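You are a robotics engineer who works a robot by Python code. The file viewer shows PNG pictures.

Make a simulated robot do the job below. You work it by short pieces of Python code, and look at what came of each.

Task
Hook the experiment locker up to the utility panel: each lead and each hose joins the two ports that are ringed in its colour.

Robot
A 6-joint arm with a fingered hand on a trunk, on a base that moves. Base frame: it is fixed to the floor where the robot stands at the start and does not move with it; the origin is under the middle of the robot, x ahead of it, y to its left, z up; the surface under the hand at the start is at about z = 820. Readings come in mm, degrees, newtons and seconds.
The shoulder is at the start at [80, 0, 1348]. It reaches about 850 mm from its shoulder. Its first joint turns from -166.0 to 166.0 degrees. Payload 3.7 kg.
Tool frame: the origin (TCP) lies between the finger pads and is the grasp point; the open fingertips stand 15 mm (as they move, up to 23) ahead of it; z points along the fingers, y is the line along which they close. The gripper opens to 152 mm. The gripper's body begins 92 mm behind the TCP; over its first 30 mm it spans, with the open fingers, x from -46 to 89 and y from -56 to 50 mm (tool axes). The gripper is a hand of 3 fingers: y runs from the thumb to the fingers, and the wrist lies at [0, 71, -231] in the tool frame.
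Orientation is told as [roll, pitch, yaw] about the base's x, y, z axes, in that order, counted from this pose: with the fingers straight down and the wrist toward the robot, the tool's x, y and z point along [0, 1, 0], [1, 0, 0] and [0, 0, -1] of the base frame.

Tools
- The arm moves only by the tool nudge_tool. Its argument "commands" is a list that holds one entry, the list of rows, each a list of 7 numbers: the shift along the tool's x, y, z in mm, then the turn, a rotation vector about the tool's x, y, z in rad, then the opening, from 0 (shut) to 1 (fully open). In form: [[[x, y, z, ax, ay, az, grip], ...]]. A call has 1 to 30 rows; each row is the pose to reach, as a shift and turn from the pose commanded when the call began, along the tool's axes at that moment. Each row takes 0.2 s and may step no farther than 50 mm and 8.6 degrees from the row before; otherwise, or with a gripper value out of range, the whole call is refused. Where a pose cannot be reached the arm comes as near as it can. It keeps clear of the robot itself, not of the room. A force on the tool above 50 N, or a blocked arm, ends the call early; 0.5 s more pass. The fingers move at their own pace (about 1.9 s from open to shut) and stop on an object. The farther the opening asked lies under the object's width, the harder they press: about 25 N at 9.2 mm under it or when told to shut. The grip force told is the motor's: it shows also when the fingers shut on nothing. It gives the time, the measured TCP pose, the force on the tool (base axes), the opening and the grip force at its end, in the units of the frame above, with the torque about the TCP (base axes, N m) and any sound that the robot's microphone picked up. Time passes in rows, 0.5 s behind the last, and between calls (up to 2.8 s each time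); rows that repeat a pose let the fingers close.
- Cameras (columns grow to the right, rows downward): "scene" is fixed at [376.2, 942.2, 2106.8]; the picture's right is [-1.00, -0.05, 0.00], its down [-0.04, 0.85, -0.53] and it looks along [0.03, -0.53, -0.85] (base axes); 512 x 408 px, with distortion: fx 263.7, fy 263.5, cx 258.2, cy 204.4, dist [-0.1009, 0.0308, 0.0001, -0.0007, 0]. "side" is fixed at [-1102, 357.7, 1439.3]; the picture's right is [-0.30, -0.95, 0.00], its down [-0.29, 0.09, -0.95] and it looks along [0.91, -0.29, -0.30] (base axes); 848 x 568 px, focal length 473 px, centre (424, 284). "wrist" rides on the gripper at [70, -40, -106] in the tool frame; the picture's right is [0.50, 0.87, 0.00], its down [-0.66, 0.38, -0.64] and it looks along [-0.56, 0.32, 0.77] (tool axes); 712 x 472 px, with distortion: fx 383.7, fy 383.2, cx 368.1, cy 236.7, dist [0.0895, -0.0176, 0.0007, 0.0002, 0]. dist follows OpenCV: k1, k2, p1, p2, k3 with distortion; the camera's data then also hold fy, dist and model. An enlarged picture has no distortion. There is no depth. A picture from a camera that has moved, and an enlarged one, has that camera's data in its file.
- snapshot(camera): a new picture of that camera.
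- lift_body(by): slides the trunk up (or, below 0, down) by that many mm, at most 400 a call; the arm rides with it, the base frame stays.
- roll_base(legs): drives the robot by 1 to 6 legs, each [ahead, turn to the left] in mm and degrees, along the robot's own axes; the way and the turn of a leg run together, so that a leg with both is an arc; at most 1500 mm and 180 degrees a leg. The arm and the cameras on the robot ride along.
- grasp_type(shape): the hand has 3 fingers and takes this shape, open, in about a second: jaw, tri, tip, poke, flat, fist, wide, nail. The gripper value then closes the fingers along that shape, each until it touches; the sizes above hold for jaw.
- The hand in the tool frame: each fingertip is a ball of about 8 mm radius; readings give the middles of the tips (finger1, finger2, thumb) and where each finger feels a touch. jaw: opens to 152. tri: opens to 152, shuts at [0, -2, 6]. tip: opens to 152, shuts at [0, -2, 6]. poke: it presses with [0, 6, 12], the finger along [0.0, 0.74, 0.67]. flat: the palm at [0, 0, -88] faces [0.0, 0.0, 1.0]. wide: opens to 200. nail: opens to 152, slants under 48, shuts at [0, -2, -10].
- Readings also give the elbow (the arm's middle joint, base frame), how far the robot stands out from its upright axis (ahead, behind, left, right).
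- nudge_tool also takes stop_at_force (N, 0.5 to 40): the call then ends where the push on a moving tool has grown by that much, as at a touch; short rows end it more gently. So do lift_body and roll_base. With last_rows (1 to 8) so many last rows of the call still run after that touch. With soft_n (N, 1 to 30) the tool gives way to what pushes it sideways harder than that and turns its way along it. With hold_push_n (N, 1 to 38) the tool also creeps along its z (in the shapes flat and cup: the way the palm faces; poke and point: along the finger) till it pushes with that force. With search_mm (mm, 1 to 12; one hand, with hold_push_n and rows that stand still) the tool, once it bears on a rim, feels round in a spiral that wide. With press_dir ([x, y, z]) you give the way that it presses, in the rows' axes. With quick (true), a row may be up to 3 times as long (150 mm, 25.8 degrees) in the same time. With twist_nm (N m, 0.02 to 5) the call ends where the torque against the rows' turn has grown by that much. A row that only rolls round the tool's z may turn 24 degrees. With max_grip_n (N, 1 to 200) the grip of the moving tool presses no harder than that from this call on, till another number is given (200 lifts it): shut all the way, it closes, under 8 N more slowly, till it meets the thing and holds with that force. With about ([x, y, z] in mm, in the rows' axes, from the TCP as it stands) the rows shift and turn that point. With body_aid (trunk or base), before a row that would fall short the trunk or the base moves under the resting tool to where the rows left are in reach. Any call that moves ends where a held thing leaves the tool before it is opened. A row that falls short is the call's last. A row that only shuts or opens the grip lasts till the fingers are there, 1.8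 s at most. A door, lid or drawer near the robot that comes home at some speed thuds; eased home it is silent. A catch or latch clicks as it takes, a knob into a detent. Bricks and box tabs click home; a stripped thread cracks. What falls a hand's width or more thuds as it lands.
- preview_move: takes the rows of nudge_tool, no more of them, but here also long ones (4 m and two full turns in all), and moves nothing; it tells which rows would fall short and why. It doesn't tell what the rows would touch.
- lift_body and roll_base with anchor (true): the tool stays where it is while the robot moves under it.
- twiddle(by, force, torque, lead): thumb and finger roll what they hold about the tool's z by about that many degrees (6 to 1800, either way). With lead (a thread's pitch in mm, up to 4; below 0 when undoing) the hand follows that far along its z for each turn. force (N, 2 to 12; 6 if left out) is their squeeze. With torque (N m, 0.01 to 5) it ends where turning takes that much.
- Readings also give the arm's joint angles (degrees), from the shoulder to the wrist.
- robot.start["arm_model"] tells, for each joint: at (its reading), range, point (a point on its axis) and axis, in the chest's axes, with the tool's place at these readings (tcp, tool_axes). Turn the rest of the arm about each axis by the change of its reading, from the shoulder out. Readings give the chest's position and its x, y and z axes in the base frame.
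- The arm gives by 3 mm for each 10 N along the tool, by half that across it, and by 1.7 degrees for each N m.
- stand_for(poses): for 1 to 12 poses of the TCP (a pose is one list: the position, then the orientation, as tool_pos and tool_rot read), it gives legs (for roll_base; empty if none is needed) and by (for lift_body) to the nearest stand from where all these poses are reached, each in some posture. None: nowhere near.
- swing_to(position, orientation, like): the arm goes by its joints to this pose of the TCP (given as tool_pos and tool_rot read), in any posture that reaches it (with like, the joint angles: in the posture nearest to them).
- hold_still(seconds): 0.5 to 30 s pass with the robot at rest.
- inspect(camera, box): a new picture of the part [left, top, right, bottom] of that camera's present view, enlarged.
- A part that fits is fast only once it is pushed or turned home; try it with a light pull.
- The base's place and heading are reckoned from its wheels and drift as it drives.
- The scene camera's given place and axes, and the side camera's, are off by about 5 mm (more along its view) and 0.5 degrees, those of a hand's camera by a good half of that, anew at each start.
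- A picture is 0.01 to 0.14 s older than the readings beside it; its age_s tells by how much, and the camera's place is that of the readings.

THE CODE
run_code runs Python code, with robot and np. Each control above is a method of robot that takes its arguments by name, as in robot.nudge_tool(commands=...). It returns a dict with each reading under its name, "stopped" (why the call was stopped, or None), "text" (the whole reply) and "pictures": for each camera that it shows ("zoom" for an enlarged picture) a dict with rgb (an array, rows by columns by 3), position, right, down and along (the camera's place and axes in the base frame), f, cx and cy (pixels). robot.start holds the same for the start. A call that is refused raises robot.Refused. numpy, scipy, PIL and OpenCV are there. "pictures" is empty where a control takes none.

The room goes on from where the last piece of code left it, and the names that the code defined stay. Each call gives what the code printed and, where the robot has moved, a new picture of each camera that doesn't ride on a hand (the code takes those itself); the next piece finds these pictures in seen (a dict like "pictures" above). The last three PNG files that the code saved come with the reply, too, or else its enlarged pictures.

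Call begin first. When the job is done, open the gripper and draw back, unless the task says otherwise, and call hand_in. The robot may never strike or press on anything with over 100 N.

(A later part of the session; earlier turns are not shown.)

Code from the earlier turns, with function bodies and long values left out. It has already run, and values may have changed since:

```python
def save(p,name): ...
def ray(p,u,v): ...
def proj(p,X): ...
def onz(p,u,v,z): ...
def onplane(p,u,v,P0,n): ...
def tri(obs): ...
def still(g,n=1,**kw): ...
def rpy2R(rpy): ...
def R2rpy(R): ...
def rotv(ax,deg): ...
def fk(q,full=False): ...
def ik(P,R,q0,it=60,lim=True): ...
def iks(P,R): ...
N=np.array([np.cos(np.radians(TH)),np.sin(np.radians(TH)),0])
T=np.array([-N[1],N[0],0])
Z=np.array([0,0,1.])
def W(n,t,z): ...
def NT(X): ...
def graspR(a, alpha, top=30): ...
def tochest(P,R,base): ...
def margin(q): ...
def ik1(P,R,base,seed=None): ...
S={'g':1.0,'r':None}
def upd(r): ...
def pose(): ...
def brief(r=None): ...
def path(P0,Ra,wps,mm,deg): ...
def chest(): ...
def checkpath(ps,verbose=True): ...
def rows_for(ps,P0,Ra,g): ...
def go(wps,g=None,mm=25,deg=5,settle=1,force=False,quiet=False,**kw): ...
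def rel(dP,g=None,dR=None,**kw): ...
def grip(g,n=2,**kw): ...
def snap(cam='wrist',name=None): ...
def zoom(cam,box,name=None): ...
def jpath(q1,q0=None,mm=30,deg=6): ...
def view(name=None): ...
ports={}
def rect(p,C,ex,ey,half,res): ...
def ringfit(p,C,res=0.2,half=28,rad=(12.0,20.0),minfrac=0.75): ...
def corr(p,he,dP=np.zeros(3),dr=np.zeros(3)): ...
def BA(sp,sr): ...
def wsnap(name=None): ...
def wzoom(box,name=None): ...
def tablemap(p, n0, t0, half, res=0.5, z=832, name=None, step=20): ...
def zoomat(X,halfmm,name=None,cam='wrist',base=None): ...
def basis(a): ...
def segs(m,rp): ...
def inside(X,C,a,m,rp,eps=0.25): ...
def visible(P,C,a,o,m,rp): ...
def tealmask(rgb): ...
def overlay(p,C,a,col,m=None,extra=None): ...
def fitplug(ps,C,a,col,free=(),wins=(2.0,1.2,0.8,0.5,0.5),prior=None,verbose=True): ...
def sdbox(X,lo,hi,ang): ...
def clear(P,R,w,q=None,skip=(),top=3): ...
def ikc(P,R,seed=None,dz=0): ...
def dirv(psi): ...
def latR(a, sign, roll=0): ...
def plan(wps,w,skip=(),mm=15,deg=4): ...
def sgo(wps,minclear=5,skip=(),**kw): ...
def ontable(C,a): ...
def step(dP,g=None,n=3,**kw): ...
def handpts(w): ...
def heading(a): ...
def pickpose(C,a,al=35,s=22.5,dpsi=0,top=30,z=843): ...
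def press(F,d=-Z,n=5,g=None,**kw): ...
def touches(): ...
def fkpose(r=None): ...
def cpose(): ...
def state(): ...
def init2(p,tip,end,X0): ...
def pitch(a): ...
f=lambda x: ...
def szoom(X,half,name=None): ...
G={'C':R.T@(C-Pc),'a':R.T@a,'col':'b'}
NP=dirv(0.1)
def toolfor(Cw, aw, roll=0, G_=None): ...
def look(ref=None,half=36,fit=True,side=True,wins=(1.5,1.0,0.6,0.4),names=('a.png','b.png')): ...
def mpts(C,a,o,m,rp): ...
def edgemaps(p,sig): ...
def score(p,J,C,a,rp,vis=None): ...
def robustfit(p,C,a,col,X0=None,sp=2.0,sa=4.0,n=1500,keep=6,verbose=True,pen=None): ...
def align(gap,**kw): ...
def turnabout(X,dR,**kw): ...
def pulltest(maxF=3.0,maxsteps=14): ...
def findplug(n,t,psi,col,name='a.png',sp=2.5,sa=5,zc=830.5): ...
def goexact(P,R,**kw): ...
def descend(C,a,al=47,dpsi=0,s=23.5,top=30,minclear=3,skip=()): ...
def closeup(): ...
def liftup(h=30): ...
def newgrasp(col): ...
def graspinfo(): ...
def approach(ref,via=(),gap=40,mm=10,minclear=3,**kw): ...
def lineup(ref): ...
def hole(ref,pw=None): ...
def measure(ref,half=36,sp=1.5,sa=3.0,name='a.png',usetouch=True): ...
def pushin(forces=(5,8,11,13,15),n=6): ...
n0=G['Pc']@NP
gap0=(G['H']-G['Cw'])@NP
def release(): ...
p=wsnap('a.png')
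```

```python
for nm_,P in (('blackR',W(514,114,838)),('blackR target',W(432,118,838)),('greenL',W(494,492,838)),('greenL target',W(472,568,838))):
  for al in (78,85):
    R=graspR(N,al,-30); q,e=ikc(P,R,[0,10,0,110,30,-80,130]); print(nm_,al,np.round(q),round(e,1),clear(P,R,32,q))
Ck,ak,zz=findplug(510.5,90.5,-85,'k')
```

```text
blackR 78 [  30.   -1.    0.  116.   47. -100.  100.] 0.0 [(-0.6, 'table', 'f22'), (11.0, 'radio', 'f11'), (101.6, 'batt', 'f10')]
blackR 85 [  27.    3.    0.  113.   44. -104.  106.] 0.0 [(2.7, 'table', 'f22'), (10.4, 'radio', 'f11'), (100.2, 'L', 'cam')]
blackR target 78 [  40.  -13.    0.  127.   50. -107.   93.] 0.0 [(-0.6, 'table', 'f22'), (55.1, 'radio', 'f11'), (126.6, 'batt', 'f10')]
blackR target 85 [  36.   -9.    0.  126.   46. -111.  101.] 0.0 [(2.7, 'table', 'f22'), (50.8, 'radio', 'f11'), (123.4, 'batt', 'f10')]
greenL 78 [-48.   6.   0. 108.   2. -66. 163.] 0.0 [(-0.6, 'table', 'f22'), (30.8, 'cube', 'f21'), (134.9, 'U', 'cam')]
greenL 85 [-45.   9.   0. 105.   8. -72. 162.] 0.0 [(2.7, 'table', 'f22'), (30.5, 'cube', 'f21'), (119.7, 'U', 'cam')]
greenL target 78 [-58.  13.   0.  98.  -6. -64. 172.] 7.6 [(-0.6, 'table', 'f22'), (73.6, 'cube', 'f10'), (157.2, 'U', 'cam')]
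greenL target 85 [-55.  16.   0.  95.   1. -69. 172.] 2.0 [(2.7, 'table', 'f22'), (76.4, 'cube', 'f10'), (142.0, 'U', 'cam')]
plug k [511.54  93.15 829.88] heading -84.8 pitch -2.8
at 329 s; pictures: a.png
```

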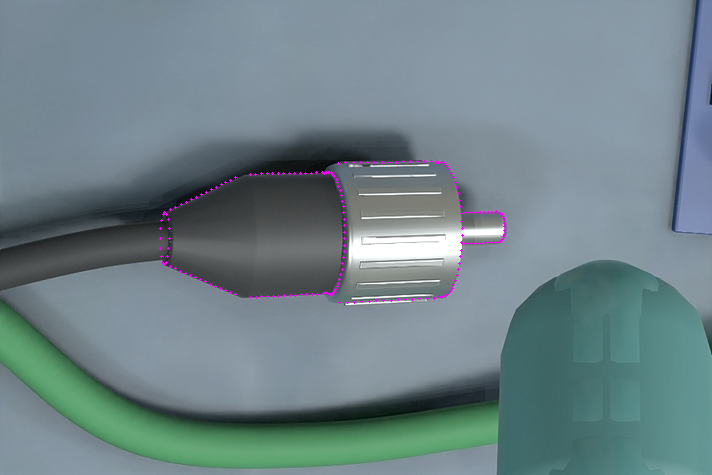

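```python
def latdown(P,R,g=0.21,hov=40,F=2.5,minclear=3):
    if abs(S['g']-g)>0.005: grip(g)
    e,out=plan([(P+hov*Z,R),(P,R)],g*152,skip=('table',))
    if e>2 or out[0][0]<minclear: raise RuntimeError('plan rejected')
    go([(P+hov*Z,R)],mm=15,deg=4,settle=2,quiet=True); goexact(P+22*Z,R,mm=6,settle=2,quiet=True)
    goexact(P+4*Z,R,mm=3,settle=1,stop_at_force=4)
    press(F,n=8); state()
R=graspR(dirv(5),84,-30); P=W(516.5,115.5,838)
latdown(P,R); wsnap('a.png')
```

```text
t 331.1 NT [559.94 130.98 984.  ] rot [45.4, -0.4, -83.3] F [ 0.07  0.05 -0.14] Tq [-0.03 -0.01  0.  ] w 31.6 gf 0.1 q [23.7, -4.4, 0.0, 141.2, 46.3, -95.7, 86.0] stop None
   tips [[20.3, 12.3, 6.2], [-20.4, 11.7, 5.8], [-0.5, -24.6, 5.8]]
path: rows 14 margin 2.3 err 0.0 end q [  27.    4.    0.  112.   46. -107.  102.]
  clearance [(14.0, 'radio', 'f11', 13), (100.1, 'L', 'cam', 10), (104.8, 'batt', 'f10', 13), (151.4, 'comp', 'f12', 5)]
t 336.8 NT [518.18 115.17 840.9 ] rot [5.3, 2.7, -92.8] F [0.04 0.09 0.6 ] Tq [-0.06 -0.03 -0.02] w 31.6 gf 0.0 q [27.2, 4.1, 0.0, 111.3, 45.3, -106.5, 101.9] stop None
    touch : [[14.1, 14.2, 8.5], None, None]
t 338.9 NT [517.02 114.99 838.  ] rot [5.3, 2.7, -92.9] F [ 0.   -0.28  1.13] Tq [-0.06  0.04  0.  ] w 31.7 gf 0.0 q [27.1, 4.0, 0.0, 110.6, 45.1, -106.0, 101.4] stop None
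    touch : [[14.2, 14.6, 7.2], [-19.0, 10.0, 14.6], None]
   cam-pose [517.52 115.02 837.43] tips [[20.7, 11.3, 5.8], [-20.7, 12.4, 6.8], [-0.5, -24.6, 5.8]] touch(world) [[524.9, 95.8, 830.9], [497.7, 114.1, 820.7], None]
at 339 s; pictures: scene, side, a.png
```

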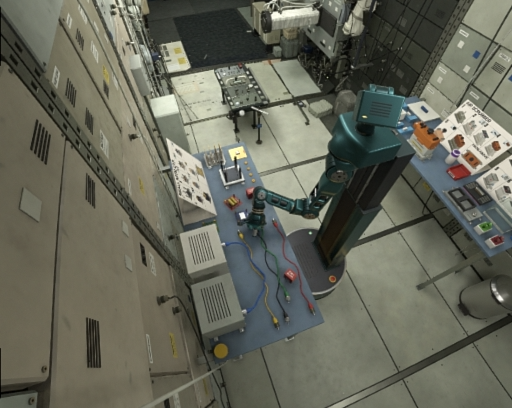

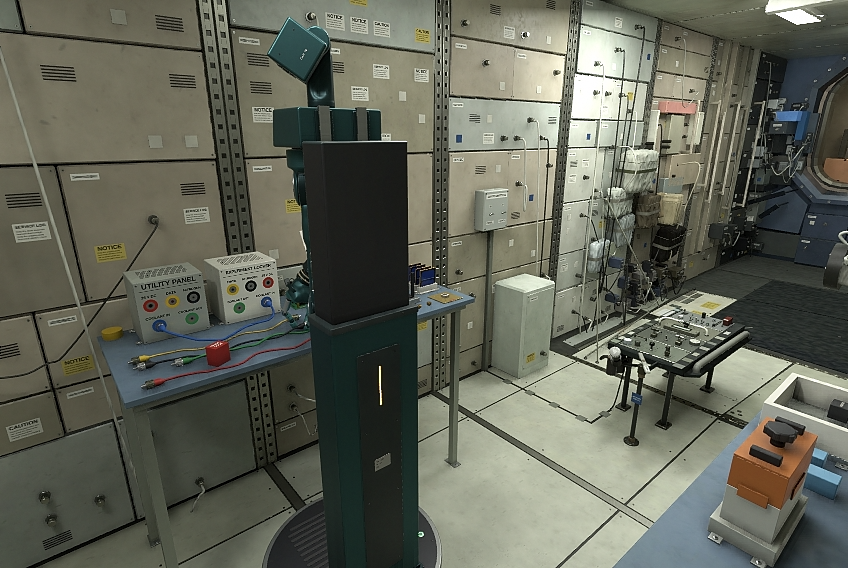

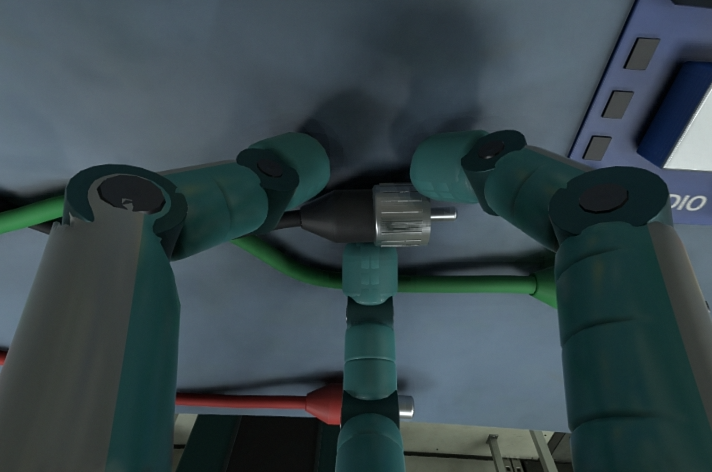

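```python
grip(0.03,4); state()
r=rel([0,0,24],mm=4,settle=1); state()
P,R=pose()
if not r['stopped']:
    R1=rotv(Z,-20)@R
    sgo([(W(470,125,864),rotv(Z,-10)@R),(W(444,138,858),R1)],mm=6,deg=2,settle=2); state()
    p=wsnap('a.png'); zoom('scene',[235,195,315,275],'b.png')
```

```text
t 340.8 NT [517.76 114.15 837.3 ] rot [5.4, 2.7, -92.9] F [0.09 0.08 0.55] Tq [-0.01  0.02  0.02] w 25.3 gf 21.7 q [27.1, 3.9, 0.0, 110.6, 45.1, -105.9, 101.3] stop None
    touch : [[7.1, 8.8, 3.1], [-15.5, 10.3, 3.0], [-1.1, -8.4, 3.5]]
   tips [[12.3, 7.0, 2.1], [-19.8, 10.9, 4.7], [0.4, -12.2, 2.1]]
   cam-pose [517.9  115.18 837.13] tips [[12.3, 7.0, 2.1], [-19.8, 10.9, 4.7], [0.4, -12.2, 2.1]] touch(world) [[520.9, 104.2, 834.3], [499.9, 112.4, 832.2], [520.8, 123.3, 833.9]]
t 342.3 NT [518.4  114.11 861.2 ] rot [5.4, 2.7, -92.9] F [-0.13 -0.06 -0.3 ] Tq [-0.01 -0.03 -0.02] w 23.3 gf 25.1 q [27.1, 5.3, 0.0, 114.3, 46.2, -109.3, 105.1] stop None
    touch : [[6.2, 7.0, 2.6], [-16.2, 9.8, 4.0], [-2.4, -6.1, 3.1]]
   cam-pose [517.61 114.44 860.43] tips [[10.6, 5.5, 1.6], [-19.4, 11.7, 5.9], [-0.7, -11.4, 3.4]] touch(world) [[520.5, 105.5, 858.1], [499.3, 112.4, 854.5], [518.3, 121.0, 857.4]]
path: rows 7 margin 5.7 err 0.0 end q [ 28. -12.   0. 133.  40. -99. 118.]
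  clearance [(22.4, 'table', 'f22', 6), (25.0, 'radio', 'f11', 0), (110.2, 'L', 'cam', 0), (116.2, 'batt', 'f10', 1)]
t 345.8 NT [443.01 138.42 856.6 ] rot [5.4, 2.8, -112.6] F [ 0.21 -0.02 -0.57] Tq [-0.03 -0.01 -0.02] w 23.0 gf 25.1 q [28.2, -12.0, 0.0, 132.0, 39.9, -98.6, 117.6] stop None
    touch : [[5.5, 7.3, 2.2], [-15.5, 9.4, 5.1], [-2.2, -5.8, 3.4]]
   cam-pose [443.08 138.27 857.77] tips [[10.6, 5.5, 1.6], [-19.4, 11.7, 5.9], [0.0, -9.5, 2.1]] touch(world) [[442.1, 129.1, 855.7], [426.1, 142.3, 850.8], [445.9, 143.8, 854.5]]
at 347 s; pictures: scene, side, a.png, b.png
```

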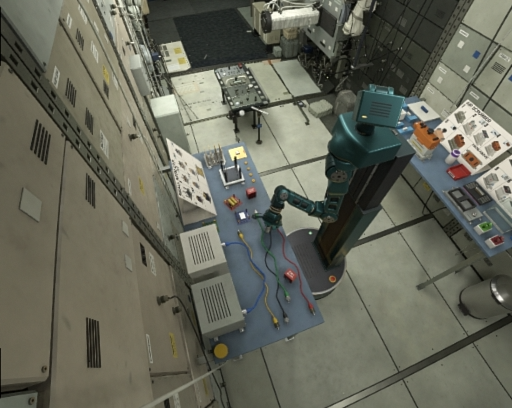

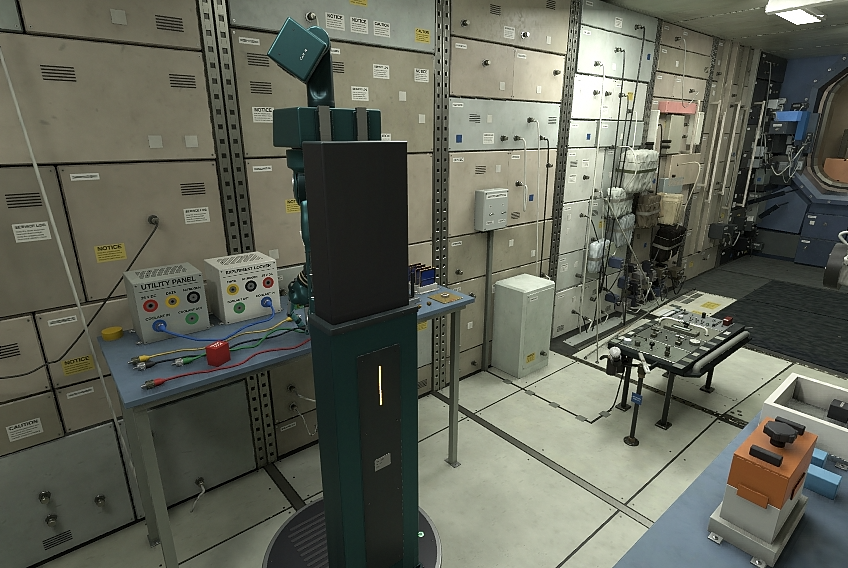

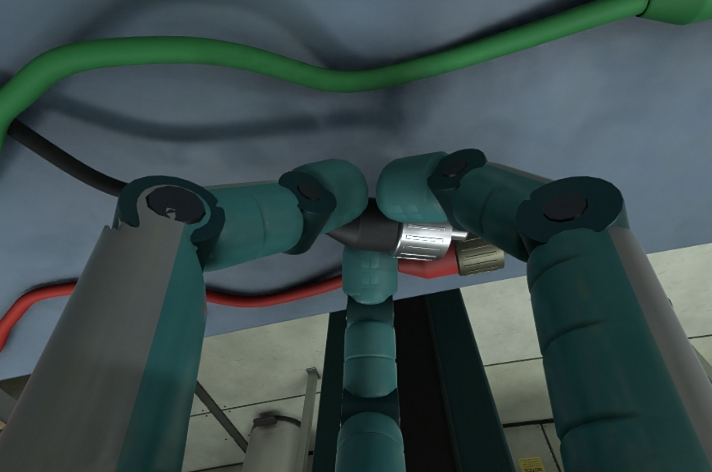

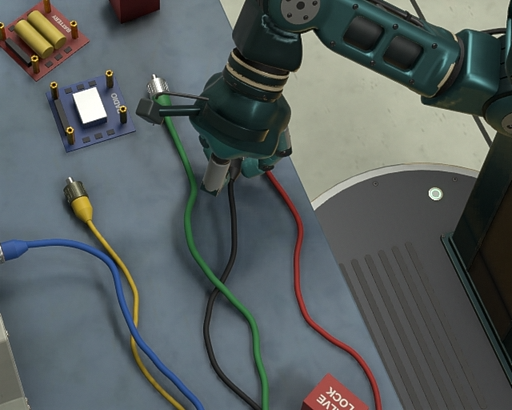

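```python
rel([0,0,-15],mm=3,settle=1,stop_at_force=3); press(2,n=6)
grip(0.21,3); rel([0,0,45],mm=6,settle=2)
p=wsnap('a.png')
sgo([(W(500,250,930),graspR(dirv(0),70,-20)),(W(510,480,920),graspR(dirv(5),75,-25))],settle=2)
p=wsnap('b.png'); zoom('scene',[220,200,340,350],'c.png')
```

```text
t 351.6 NT [442.38 138.46 843.9 ] rot [5.3, 2.7, -112.5] F [ 0.15 -0.17 -0.4 ] Tq [-0.03 -0.02  0.01] w 23.1 gf 24.9 q [28.1, -13.0, 0.0, 129.4, 39.6, -95.9, 115.3] stop None
    touch : [[4.9, 7.9, 3.1], [-16.5, 11.1, 5.0], [-2.0, -6.0, 3.3]]
t 353.3 NT [443.96 138.36 839.2 ] rot [5.3, 2.7, -112.5] F [ 0.21 -0.1  -0.36] Tq [0.01 0.03 0.05] w 23.1 gf 25.1 q [28.0, -13.2, 0.0, 128.6, 39.5, -95.0, 114.7] stop None
    touch : [[5.2, 6.8, 3.0], [-16.6, 10.8, 4.7], [-2.2, -5.9, 3.5]]
t 354.5 NT [444.15 138.29 839.4 ] rot [5.3, 2.6, -112.5] F [-0.05 -0.04 -0.33] Tq [ 0.01 -0.01  0.01] w 32.8 gf 0.0 q [28.1, -13.2, 0.0, 128.6, 39.5, -95.1, 114.7] stop None
   tips [[21.6, 11.9, 5.2], [-21.2, 11.4, 6.3], [0.6, -25.5, 6.1]]
t 356.6 NT [442.46 138.65 884.  ] rot [5.3, 2.6, -112.5] F [-0.08  0.16  0.14] Tq [-0.01 -0.03  0.01] w 32.6 gf 0.1 q [28.1, -9.9, 0.0, 136.4, 40.7, -103.5, 121.9] stop None
path: rows 25 margin 5.6 err 0.0 end q [-43.  10.   0. 120.  11. -84. 150.]
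  clearance [(36.1, 'cube', 'f22', 19), (52.6, 'table', 'f22', 0), (79.6, 'radio', 'f11', 0), (131.9, 'U', 'cam', 24)]
t 360.3 NT [512.38 479.36 921.4 ] rot [13.6, 6.7, -87.5] F [-0.01  0.72 -0.18] Tq [-0.01  0.01  0.  ] w 32.3 gf 0.0 q [-42.3, 10.3, 0.0, 119.4, 11.4, -82.6, 150.1] stop None
at 360 s; pictures: scene, side, a.png, b.png, c.png
```

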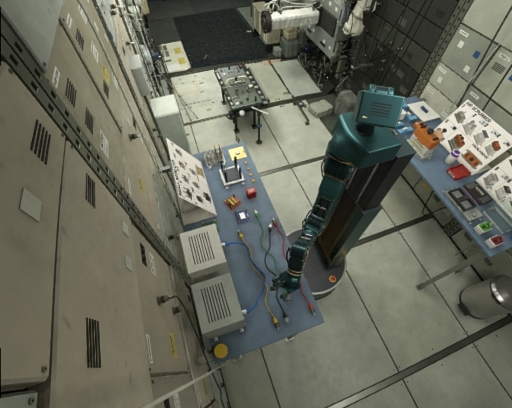

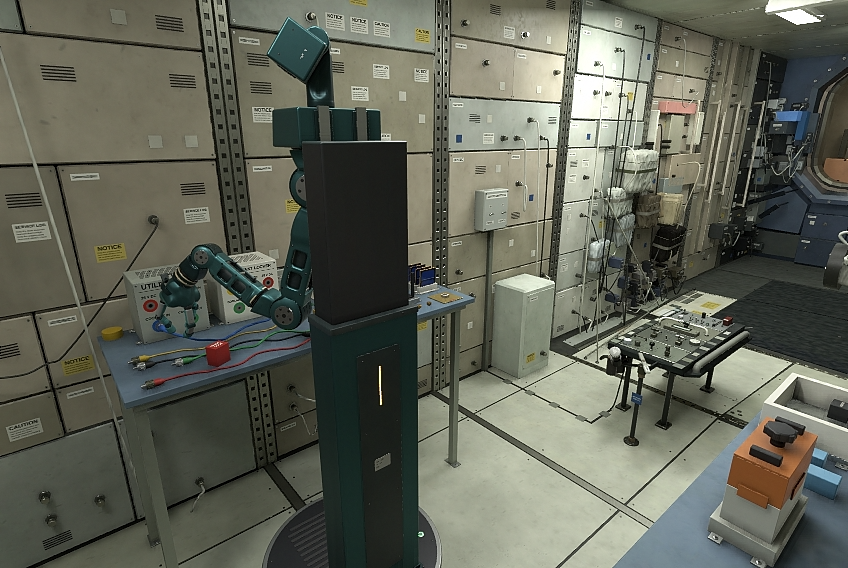

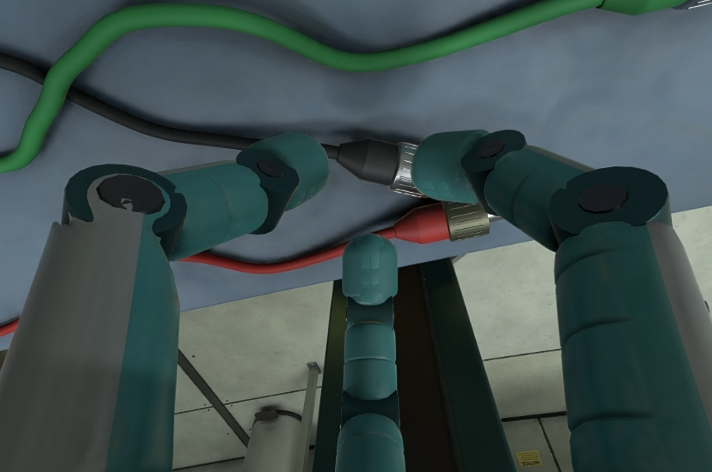

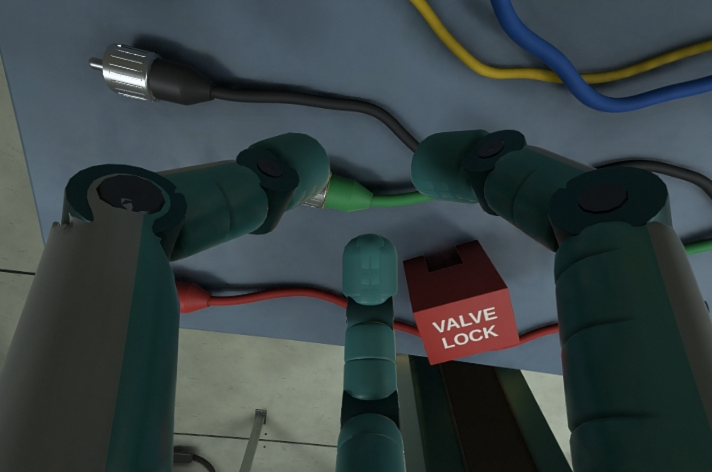

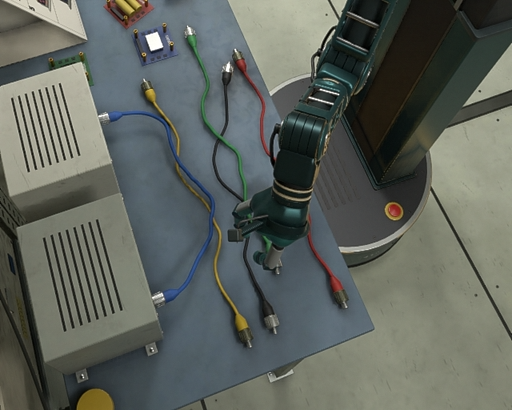

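```python
Cg,ag,zz=findplug(489.5,515.5,92,'g')
B=Cg-23*ag; psi=heading(ag)-90
R=graspR(dirv(psi),84,-30); P=B+6.5*dirv(psi); P[2]=838
latdown(P,R); wsnap('b.png')
```

```text
plug g [488.82 516.13 830.43] heading 83.1 pitch 0.3
path: rows 8 margin 0.9 err 0.0 end q [-47.   9.   0. 106.   1. -71. 171.]
  clearance [(37.3, 'cube', 'f21', 6), (123.4, 'U', 'cam', 3), (206.9, 'L', 'f10', 0)]
t 365.0 NT [493.11 490.39 842.2 ] rot [5.4, 2.9, -104.8] F [-0.09  0.04 -0.3 ] Tq [-0.05 -0.01 -0.01] w 32.7 gf 0.0 q [-46.5, 8.5, 0.0, 105.6, 1.3, -71.0, 170.5] stop None
t 366.8 NT [493.94 490.59 837.7 ] rot [5.3, 2.9, -104.7] F [-0.42 -0.07  1.4 ] Tq [0.01 0.1  0.  ] w 32.5 gf 0.1 q [-46.4, 8.4, 0.0, 104.8, 1.4, -70.1, 170.5] stop None
    touch : [None, [-20.0, 10.8, 14.8], None]
   cam-pose [492.44 491.11 837.41] tips [[21.6, 11.9, 5.2], [-21.2, 11.4, 6.3], [0.6, -25.5, 6.1]] touch(world) [None, [471.6, 494.2, 820.3], None]
at 367 s; pictures: scene, side, a.png, b.png
```

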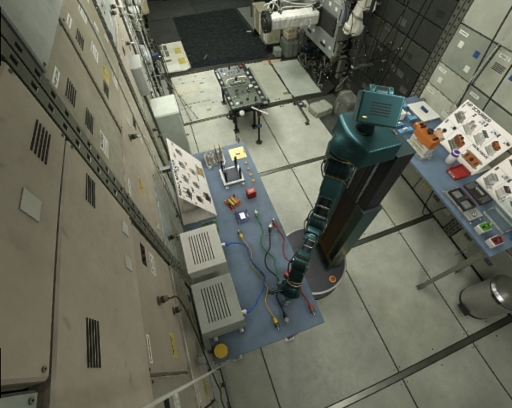

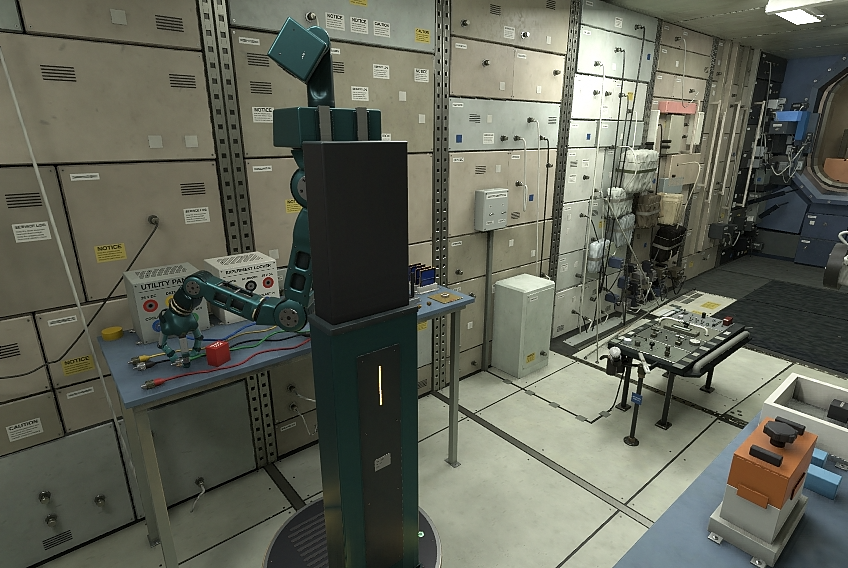

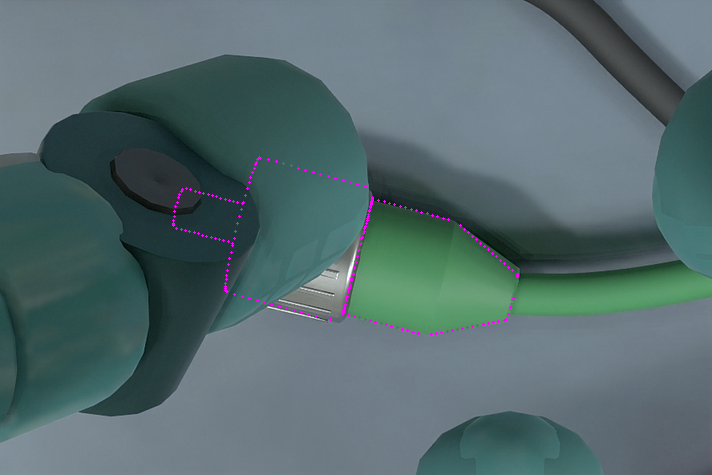

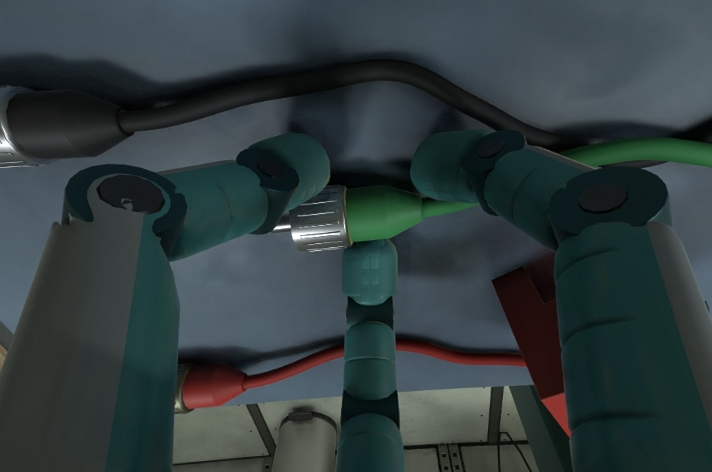

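```python
grip(0.03,4); state()
r=rel([0,0,26],mm=4,settle=1); state()
P,R=pose()
if not r['stopped']:
    R1=rotv(Z,17)@R
    sgo([(W(503,520,868),rotv(Z,10)@R),(W(503,578,868),R1)],mm=6,deg=2,settle=2); state()
    zoom('scene',[220,200,340,350],'a.png')
```

```text
t 368.2 NT [494.58 490.55 838.9 ] rot [5.1, 3.1, -104.8] F [-0.54 -0.02  4.9 ] Tq [-0.    0.1   0.05] w 14.4 gf 25.1 q [-46.2, 8.5, 0.0, 105.0, 1.6, -70.3, 170.4] stop None
    touch : [[5.0, 4.8, 5.5], [-17.3, 8.7, 7.1], [-4.0, -8.2, 5.5]]
   tips [[8.8, 5.0, 4.1], [-19.8, 11.5, 8.5], [0.2, -12.4, 5.4]]
   cam-pose [494.11 489.67 839.4 ] tips [[8.8, 5.0, 4.1], [-19.8, 11.5, 8.5], [0.2, -12.4, 5.4]] touch(world) [[495.8, 482.8, 834.1], [475.9, 493.0, 830.3], [496.4, 498.6, 834.0]]
t 370.0 NT [492.96 491.09 862.6 ] rot [5.2, 3.0, -104.7] F [0.43 0.26 0.  ] Tq [ 0.03 -0.02 -0.03] w 13.7 gf 25.3 q [-46.4, 9.6, 0.0, 109.1, 1.4, -75.4, 170.6] stop None
    touch : [[3.9, 3.4, 4.5], [-17.5, 9.5, 7.6], [-3.0, -7.3, 4.9]]
   cam-pose [492.37 491.07 862.65] tips [[8.4, 4.8, 3.0], [-20.5, 12.0, 8.3], [-0.1, -10.3, 3.8]] touch(world) [[493.9, 486.0, 858.4], [473.6, 493.9, 853.0], [494.9, 498.7, 857.9]]
path: rows 7 margin 4.5 err 0.0 end q [-50.  21.   0.  93.  11. -73. 158.]
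  clearance [(29.1, 'table', 'f22', 0), (44.2, 'cube', 'f21', 0), (112.9, 'U', 'cam', 2)]
t 373.7 NT [503.52 578.61 868.3 ] rot [5.1, 3.1, -87.7] F [-0.17  0.21 -0.81] Tq [-0.01  0.03 -0.02] w 13.6 gf 24.9 q [-50.2, 21.1, 0.0, 93.0, 11.0, -72.1, 157.9] stop None
    touch : [[3.6, 3.9, 4.5], [-16.3, 8.7, 6.9], [-3.1, -6.9, 5.3]]
   cam-pose [503.21 577.39 868.3 ] tips [[7.9, 4.2, 3.2], [-20.5, 12.0, 8.3], [-0.1, -10.3, 3.8]] touch(world) [[505.7, 572.6, 863.9], [485.7, 574.9, 859.5], [503.2, 585.0, 863.1]]
at 374 s; pictures: scene, side, a.png
```

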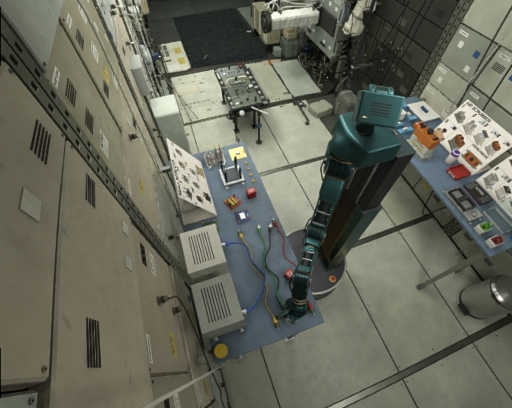

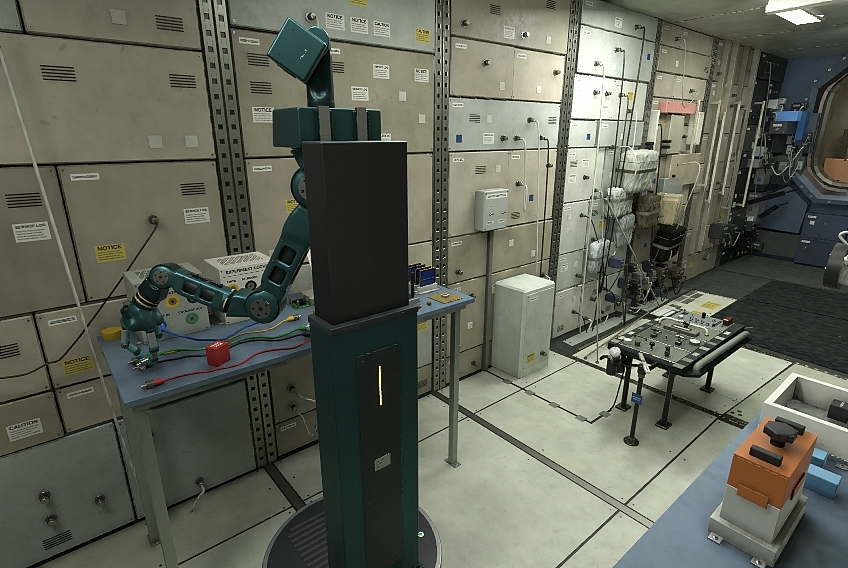

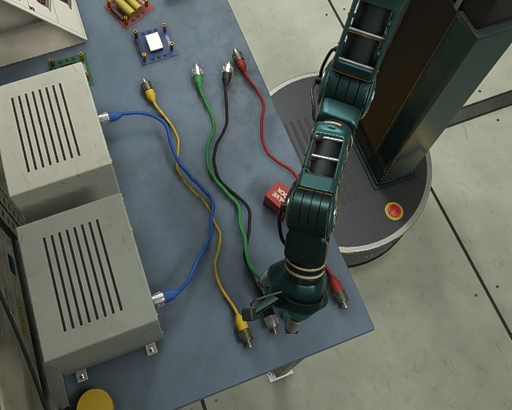

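```python
for dz in (0,30,60):
  for psi in (80,90,100):
    P,R=W(465,575,842),graspR(dirv(psi),47,30); q,e=ikc(P,R,[-40,35,0,65,30,-100,0],dz); print(dz,psi,np.round(q),round(e,1),clear(P,R,32,None,skip=('table',)))
for dz in (0,30,60,90):
    P,R=W(397,590,842),graspR(dirv(92),47,30); q,e=ikc(P,R,[-40,35,0,65,30,-100,0],dz); print('red',dz,np.round(q),round(e,1),clear(P,R,32,None,skip=('table',)))
```

```text
0 80 [ -38.   17.    0.   88.   40. -111.   17.] 0.0 [(24.7, 'cube', 'palm'), (161.5, 'U', 'wrist'), (197.6, 'L', 'wrist')]
0 90 [ -37.   21.    0.   81.   39. -115.    6.] 5.1 [(28.2, 'cube', 'palm'), (137.9, 'U', 'wrist'), (182.7, 'L', 'wrist')]
0 100 [ -37.   26.    0.   74.   35. -115.   -5.] 26.7 [(32.1, 'cube', 'palm'), (116.1, 'U', 'wrist'), (173.9, 'L', 'wrist')]
30 80 [ -38.   16.    0.   82.   39. -106.   13.] 0.0 [(24.7, 'cube', 'palm'), (161.5, 'U', 'wrist'), (197.6, 'L', 'wrist')]
30 90 [ -37.   21.    0.   75.   37. -111.    2.] 0.0 [(28.2, 'cube', 'palm'), (137.9, 'U', 'wrist'), (182.7, 'L', 'wrist')]
30 100 [ -37.   26.    0.   67.   33. -114.   -9.] 0.0 [(32.1, 'cube', 'palm'), (116.1, 'U', 'wrist'), (173.9, 'L', 'wrist')]
60 80 [ -38.   17.    0.   75.   38. -101.    8.] 0.0 [(24.7, 'cube', 'palm'), (161.5, 'U', 'wrist'), (197.6, 'L', 'wrist')]
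60 90 [ -37.   21.    0.   68.   36. -105.   -2.] 0.0 [(28.2, 'cube', 'palm'), (137.9, 'U', 'wrist'), (182.7, 'L', 'wrist')]
60 100 [ -37.   27.    0.   59.   32. -108.  -13.] 0.0 [(32.1, 'cube', 'palm'), (116.1, 'U', 'wrist'), (173.9, 'L', 'wrist')]
red 0 [ -45.   14.    0.   91.   40. -115.   13.] 0.0 [(45.4, 'cube', 'palm'), (201.0, 'U', 'wrist'), (244.7, 'L', 'wrist')]
red 30 [ -45.   14.    0.   85.   39. -110.    9.] 0.0 [(45.4, 'cube', 'palm'), (201.0, 'U', 'wrist'), (244.7, 'L', 'wrist')]
red 60 [ -45.   14.    0.   79.   37. -105.    5.] 0.0 [(45.4, 'cube', 'palm'), (201.0, 'U', 'wrist'), (244.7, 'L', 'wrist')]
red 90 [-45.  15.   0.  71.  36. -99.   0.] 0.0 [(45.4, 'cube', 'palm'), (201.0, 'U', 'wrist'), (244.7, 'L', 'wrist')]
at 374 s; pictures: none, as the robot has not moved
```

```python
P,R=pose()
sgo([(W(471,575,860),rotv(Z,-6)@R),(W(471,575,843),rotv(Z,-6)@R)],mm=5,deg=2,settle=1)
press(2,n=8)
grip(0.21,3); rel([0,0,30],mm=6,settle=1)
upd(robot.lift_body(by=50)); brief()
sgo([(W(470,570,925),graspR(dirv(45),62,0)),(W(470,565,895),graspR(dirv(85),50,25))],settle=2)
p=wsnap('a.png'); tablemap(p,470,550,(110,90),0.25,z=830,name='b.png');
```

```text
path: rows 5 margin 3.8 err 0.0 end q [-55.  16.   0.  96.   3. -69. 168.]
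  clearance [(7.7, 'table', 'f22', 4), (87.4, 'cube', 'f10', 4), (126.8, 'U', 'cam', 0)]
t 376.3 NT [470.43 573.86 842.6 ] rot [5.1, 2.9, -93.3] F [-0.15  0.17 -0.5 ] Tq [0.02 0.   0.01] w 13.5 gf 24.4 q [-55.0, 16.2, 0.0, 95.0, 3.7, -68.2, 167.7] stop None
    touch : [[3.1, 4.8, 4.4], [-17.9, 9.0, 6.7], [-2.8, -7.0, 5.0]]
t 378.0 NT [469.09 573.75 839.2 ] rot [5.1, 2.9, -93.3] F [-0.18 -0.13  0.91] Tq [-0.01  0.05  0.03] w 13.6 gf 24.6 q [-54.9, 16.1, 0.0, 94.5, 3.8, -67.6, 167.6] stop None
    touch : [[2.7, 4.1, 5.2], [-17.5, 8.6, 8.4], [-3.6, -7.4, 4.9]]
t 379.5 NT [470.34 574.44 839.  ] rot [5.1, 2.9, -93.3] F [ 0.21 -0.06  0.58] Tq [ 0.01 -0.01 -0.04] w 32.5 gf 0.1 q [-54.9, 16.1, 0.0, 94.4, 3.7, -67.5, 167.6] stop None
   tips [[22.1, 12.8, 6.2], [-21.2, 11.9, 6.1], [-0.5, -25.1, 7.3]]
t 381.1 NT [469.83 573.99 870.3 ] rot [5.0, 3.0, -93.4] F [-0.19 -1.   -0.7 ] Tq [ 0.01 -0.01  0.01] w 31.7 gf 0.0 q [-55.0, 17.5, 0.0, 99.2, 3.5, -73.6, 168.1] stop None
t 382.3 NT [469.44 573.29 918.9 ] rot [5.0, 2.9, -93.4] F [ 0.2  -0.84 -0.1 ] Tq [0.02 0.01 0.  ] w 31.7 gf 0.0 q [-55.0, 17.5, 0.0, 99.2, 3.5, -73.7, 168.1] stop None
path: rows 35 margin 0.0 err 5.1 end q [ -36.   20.    0.   85.   41. -115.   17.]
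  clearance [(52.6, 'table', 'f22', 34), (66.8, 'cube', 'f20', 24), (153.7, 'U', 'cam', 0)]
Traceback (most recent call last):
  File "code76", line 7, in <module>
    sgo([(W(470,570,925),graspR(dirv(45),62,0)),(W(470,565,895),graspR(dirv(85),50,25))],settle=2)
    ~~~^^^^^^^^^^^^^^^^^^^^^^^^^^^^^^^^^^^^^^^^^^^^^^^^^^^^^^^^^^^^^^^^^^^^^^^^^^^^^^^^^^^^^^^^^^^
  File "code23", line 11, in sgo
    if e>2 or out[0][0]<minclear: raise RuntimeError('plan rejected')
                                  ^^^^^^^^^^^^^^^^^^^^^^^^^^^^^^^^^^^
RuntimeError: plan rejected
at 382 s; pictures: scene, side
```

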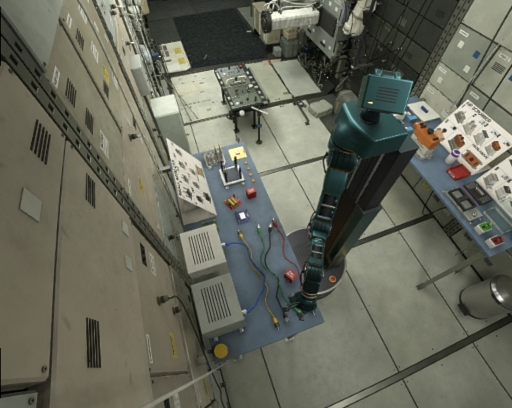

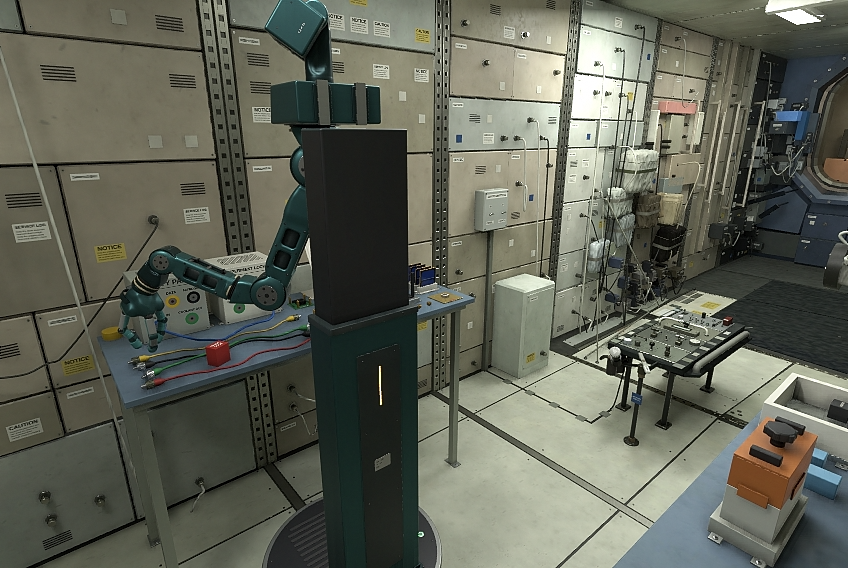

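```python
upd(robot.lift_body(by=25)); brief()
sgo([(W(470,570,920),graspR(dirv(45),60,0)),(W(470,565,890),graspR(dirv(82),47,20))],settle=2)
p=wsnap('a.png'); tablemap(p,470,550,(110,90),0.25,z=830,name='b.png');
```

```text
t 383.2 NT [470.02 573.92 944.5 ] rot [5.0, 2.9, -93.4] F [0.5  0.44 0.1 ] Tq [0.01 0.04 0.03] w 31.7 gf 0.0 q [-55.0, 17.6, 0.0, 99.3, 3.5, -73.9, 168.1] stop None
path: rows 33 margin 7.9 err 0.0 end q [ -35.   16.    0.   81.   45. -107.   18.]
  clearance [(45.7, 'table', 'f22', 32), (60.1, 'cube', 'f20', 24), (156.3, 'U', 'wrist', 32)]
t 389.1 NT [469.23 564.75 890.9 ] rot [41.6, -13.6, 28.6] F [-0.01  0.13 -0.32] Tq [ 0.02 -0.02  0.02] w 31.7 gf 0.1 q [-35.1, 16.2, 0.0, 80.4, 44.7, -106.2, 16.9] stop None
at 389 s; pictures: scene, side, a.png, b.png
```

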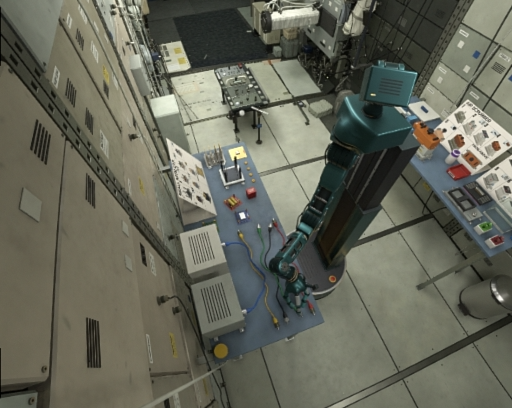

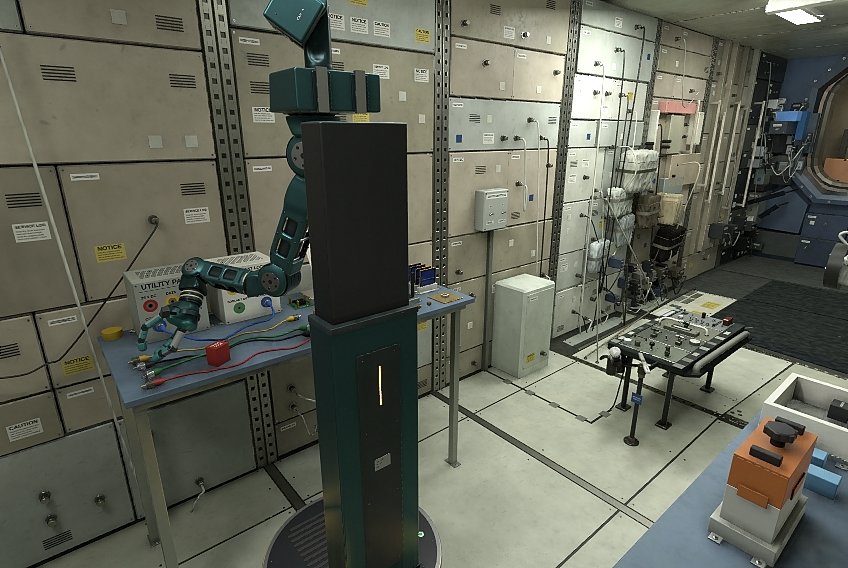

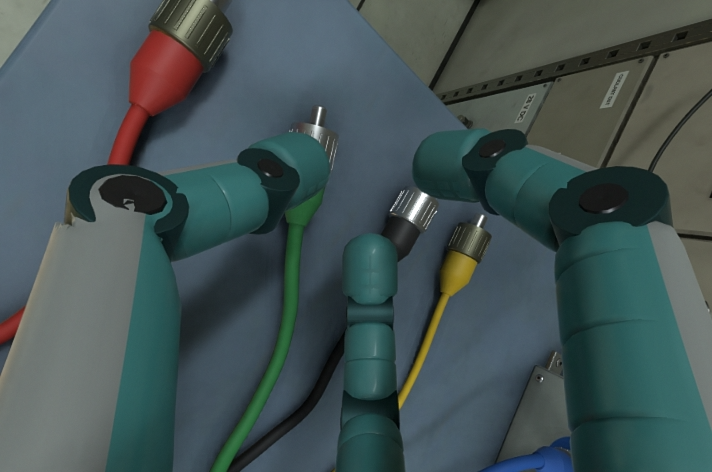

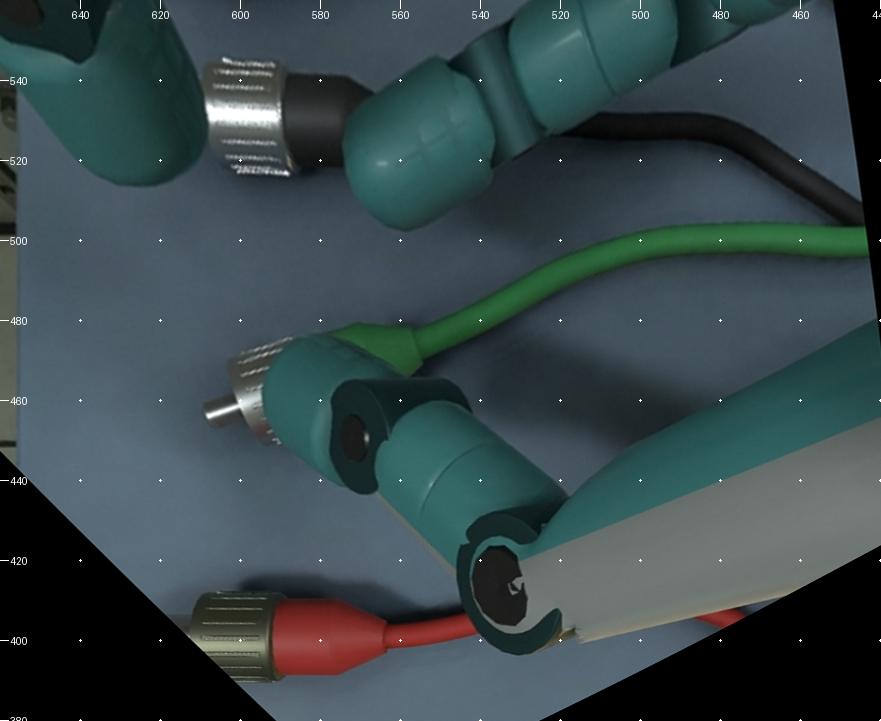

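```python
grip(0.5)
C,a,zz=findplug(460,599,108,'g')
grip(0.2)
def descend(C,a,al=47,dpsi=0,s=24,top=30,minclear=3,skip=(),hov=25):
    P,R=pickpose(C,a,al=al,dpsi=dpsi,s=s,top=top)
    if abs(S['g']-0.2)>0.005: grip(0.2)
    e,out=plan([(P+hov*Z,R),(P+3*Z,R)],31,skip=('table',)+tuple(skip))
    if e>2 or out[0][0]<minclear: raise RuntimeError('plan rejected')
    go([(P+hov*Z,R)],mm=12,deg=3,settle=2,quiet=True); goexact(P+5*Z,R,mm=4,settle=2)
    press(4,n=8); press(4,n=3); state()
def gentlepick(h=34):
    grip(0.172,3); press(4,n=4); state()
    grip(0.15,3); state()
    if S['r']['grip_force']<1.5: grip(0.128,3); state()
    r=rel([0,0,10],mm=2,settle=2); state()
    if r['stopped']: return False
    for g in (0.12,0.09):
        if S['g']-g>0.021: grip(g,3)
    r=rel([0,0,h-10],mm=4,settle=3); state()
    return not r['stopped']
descend(C,a,dpsi=-4); wsnap('b.png')
```

```text
t 390.3 NT [469.13 564.79 890.8 ] rot [41.4, -13.6, 28.6] F [ 0.   -0.26  0.32] Tq [0.02 0.02 0.01] w 75.8 gf 0.1 q [-35.1, 16.2, 0.0, 80.5, 44.7, -106.1, 17.1] stop None
   tips [[39.7, 22.4, 5.7], [-40.2, 22.6, 5.7], [-0.9, -46.2, 5.9]]
plug g [459.61 597.86 830.06] heading 107.8 pitch -1.4
t 391.9 NT [469.13 564.79 890.9 ] rot [41.4, -13.6, 28.6] F [-0.16  0.12 -0.16] Tq [0.01 0.02 0.02] w 29.4 gf 0.1 q [-35.1, 16.2, 0.0, 80.5, 44.7, -106.1, 17.1] stop None
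   tips [[18.5, 11.5, 6.4], [-18.6, 10.7, 6.1], [0.1, -22.3, 5.9]]
path: rows 10 margin 3.7 err 0.0 end q [ -37.   30.    0.   50.   30. -106.  -19.]
  clearance [(38.9, 'cube', 'palm', 9), (107.2, 'U', 'wrist', 9), (169.0, 'L', 'arm', 9)]
t 396.2 NT [466.76 572.54 847.5 ] rot [39.0, -19.9, 58.8] F [-0.07  0.29 -0.14] Tq [-0.   -0.01  0.03] w 30.3 gf 0.0 q [-36.6, 30.3, 0.0, 49.4, 29.5, -105.3, -20.0] stop None
t 398.3 NT [466.9  574.21 841.9 ] rot [39.2, -19.9, 58.6] F [-0.68 -0.29  2.21] Tq [-0.04  0.11  0.  ] w 29.3 gf 0.1 q [-36.5, 31.2, 0.0, 46.4, 29.4, -103.6, -21.2] stop None
    touch : [None, None, [-4.1, -23.7, 15.3]]
t 399.4 NT [467.96 574.97 842.7 ] rot [39.2, -19.8, 58.6] F [-0.31  0.12  4.63] Tq [-0.03  0.04  0.01] w 30.2 gf 0.1 q [-36.6, 31.1, 0.0, 46.7, 29.4, -103.7, -21.0] stop None
    touch : [None, None, [-4.6, -24.5, 16.1]]
   cam-pose [467.9  575.53 842.65] tips [[19.5, 12.0, 6.6], [-19.0, 12.4, 5.8], [0.1, -23.8, 5.2]] touch(world) [None, None, [449.6, 570.2, 819.9]]
at 399 s; pictures: scene, side, a.png, b.png
```

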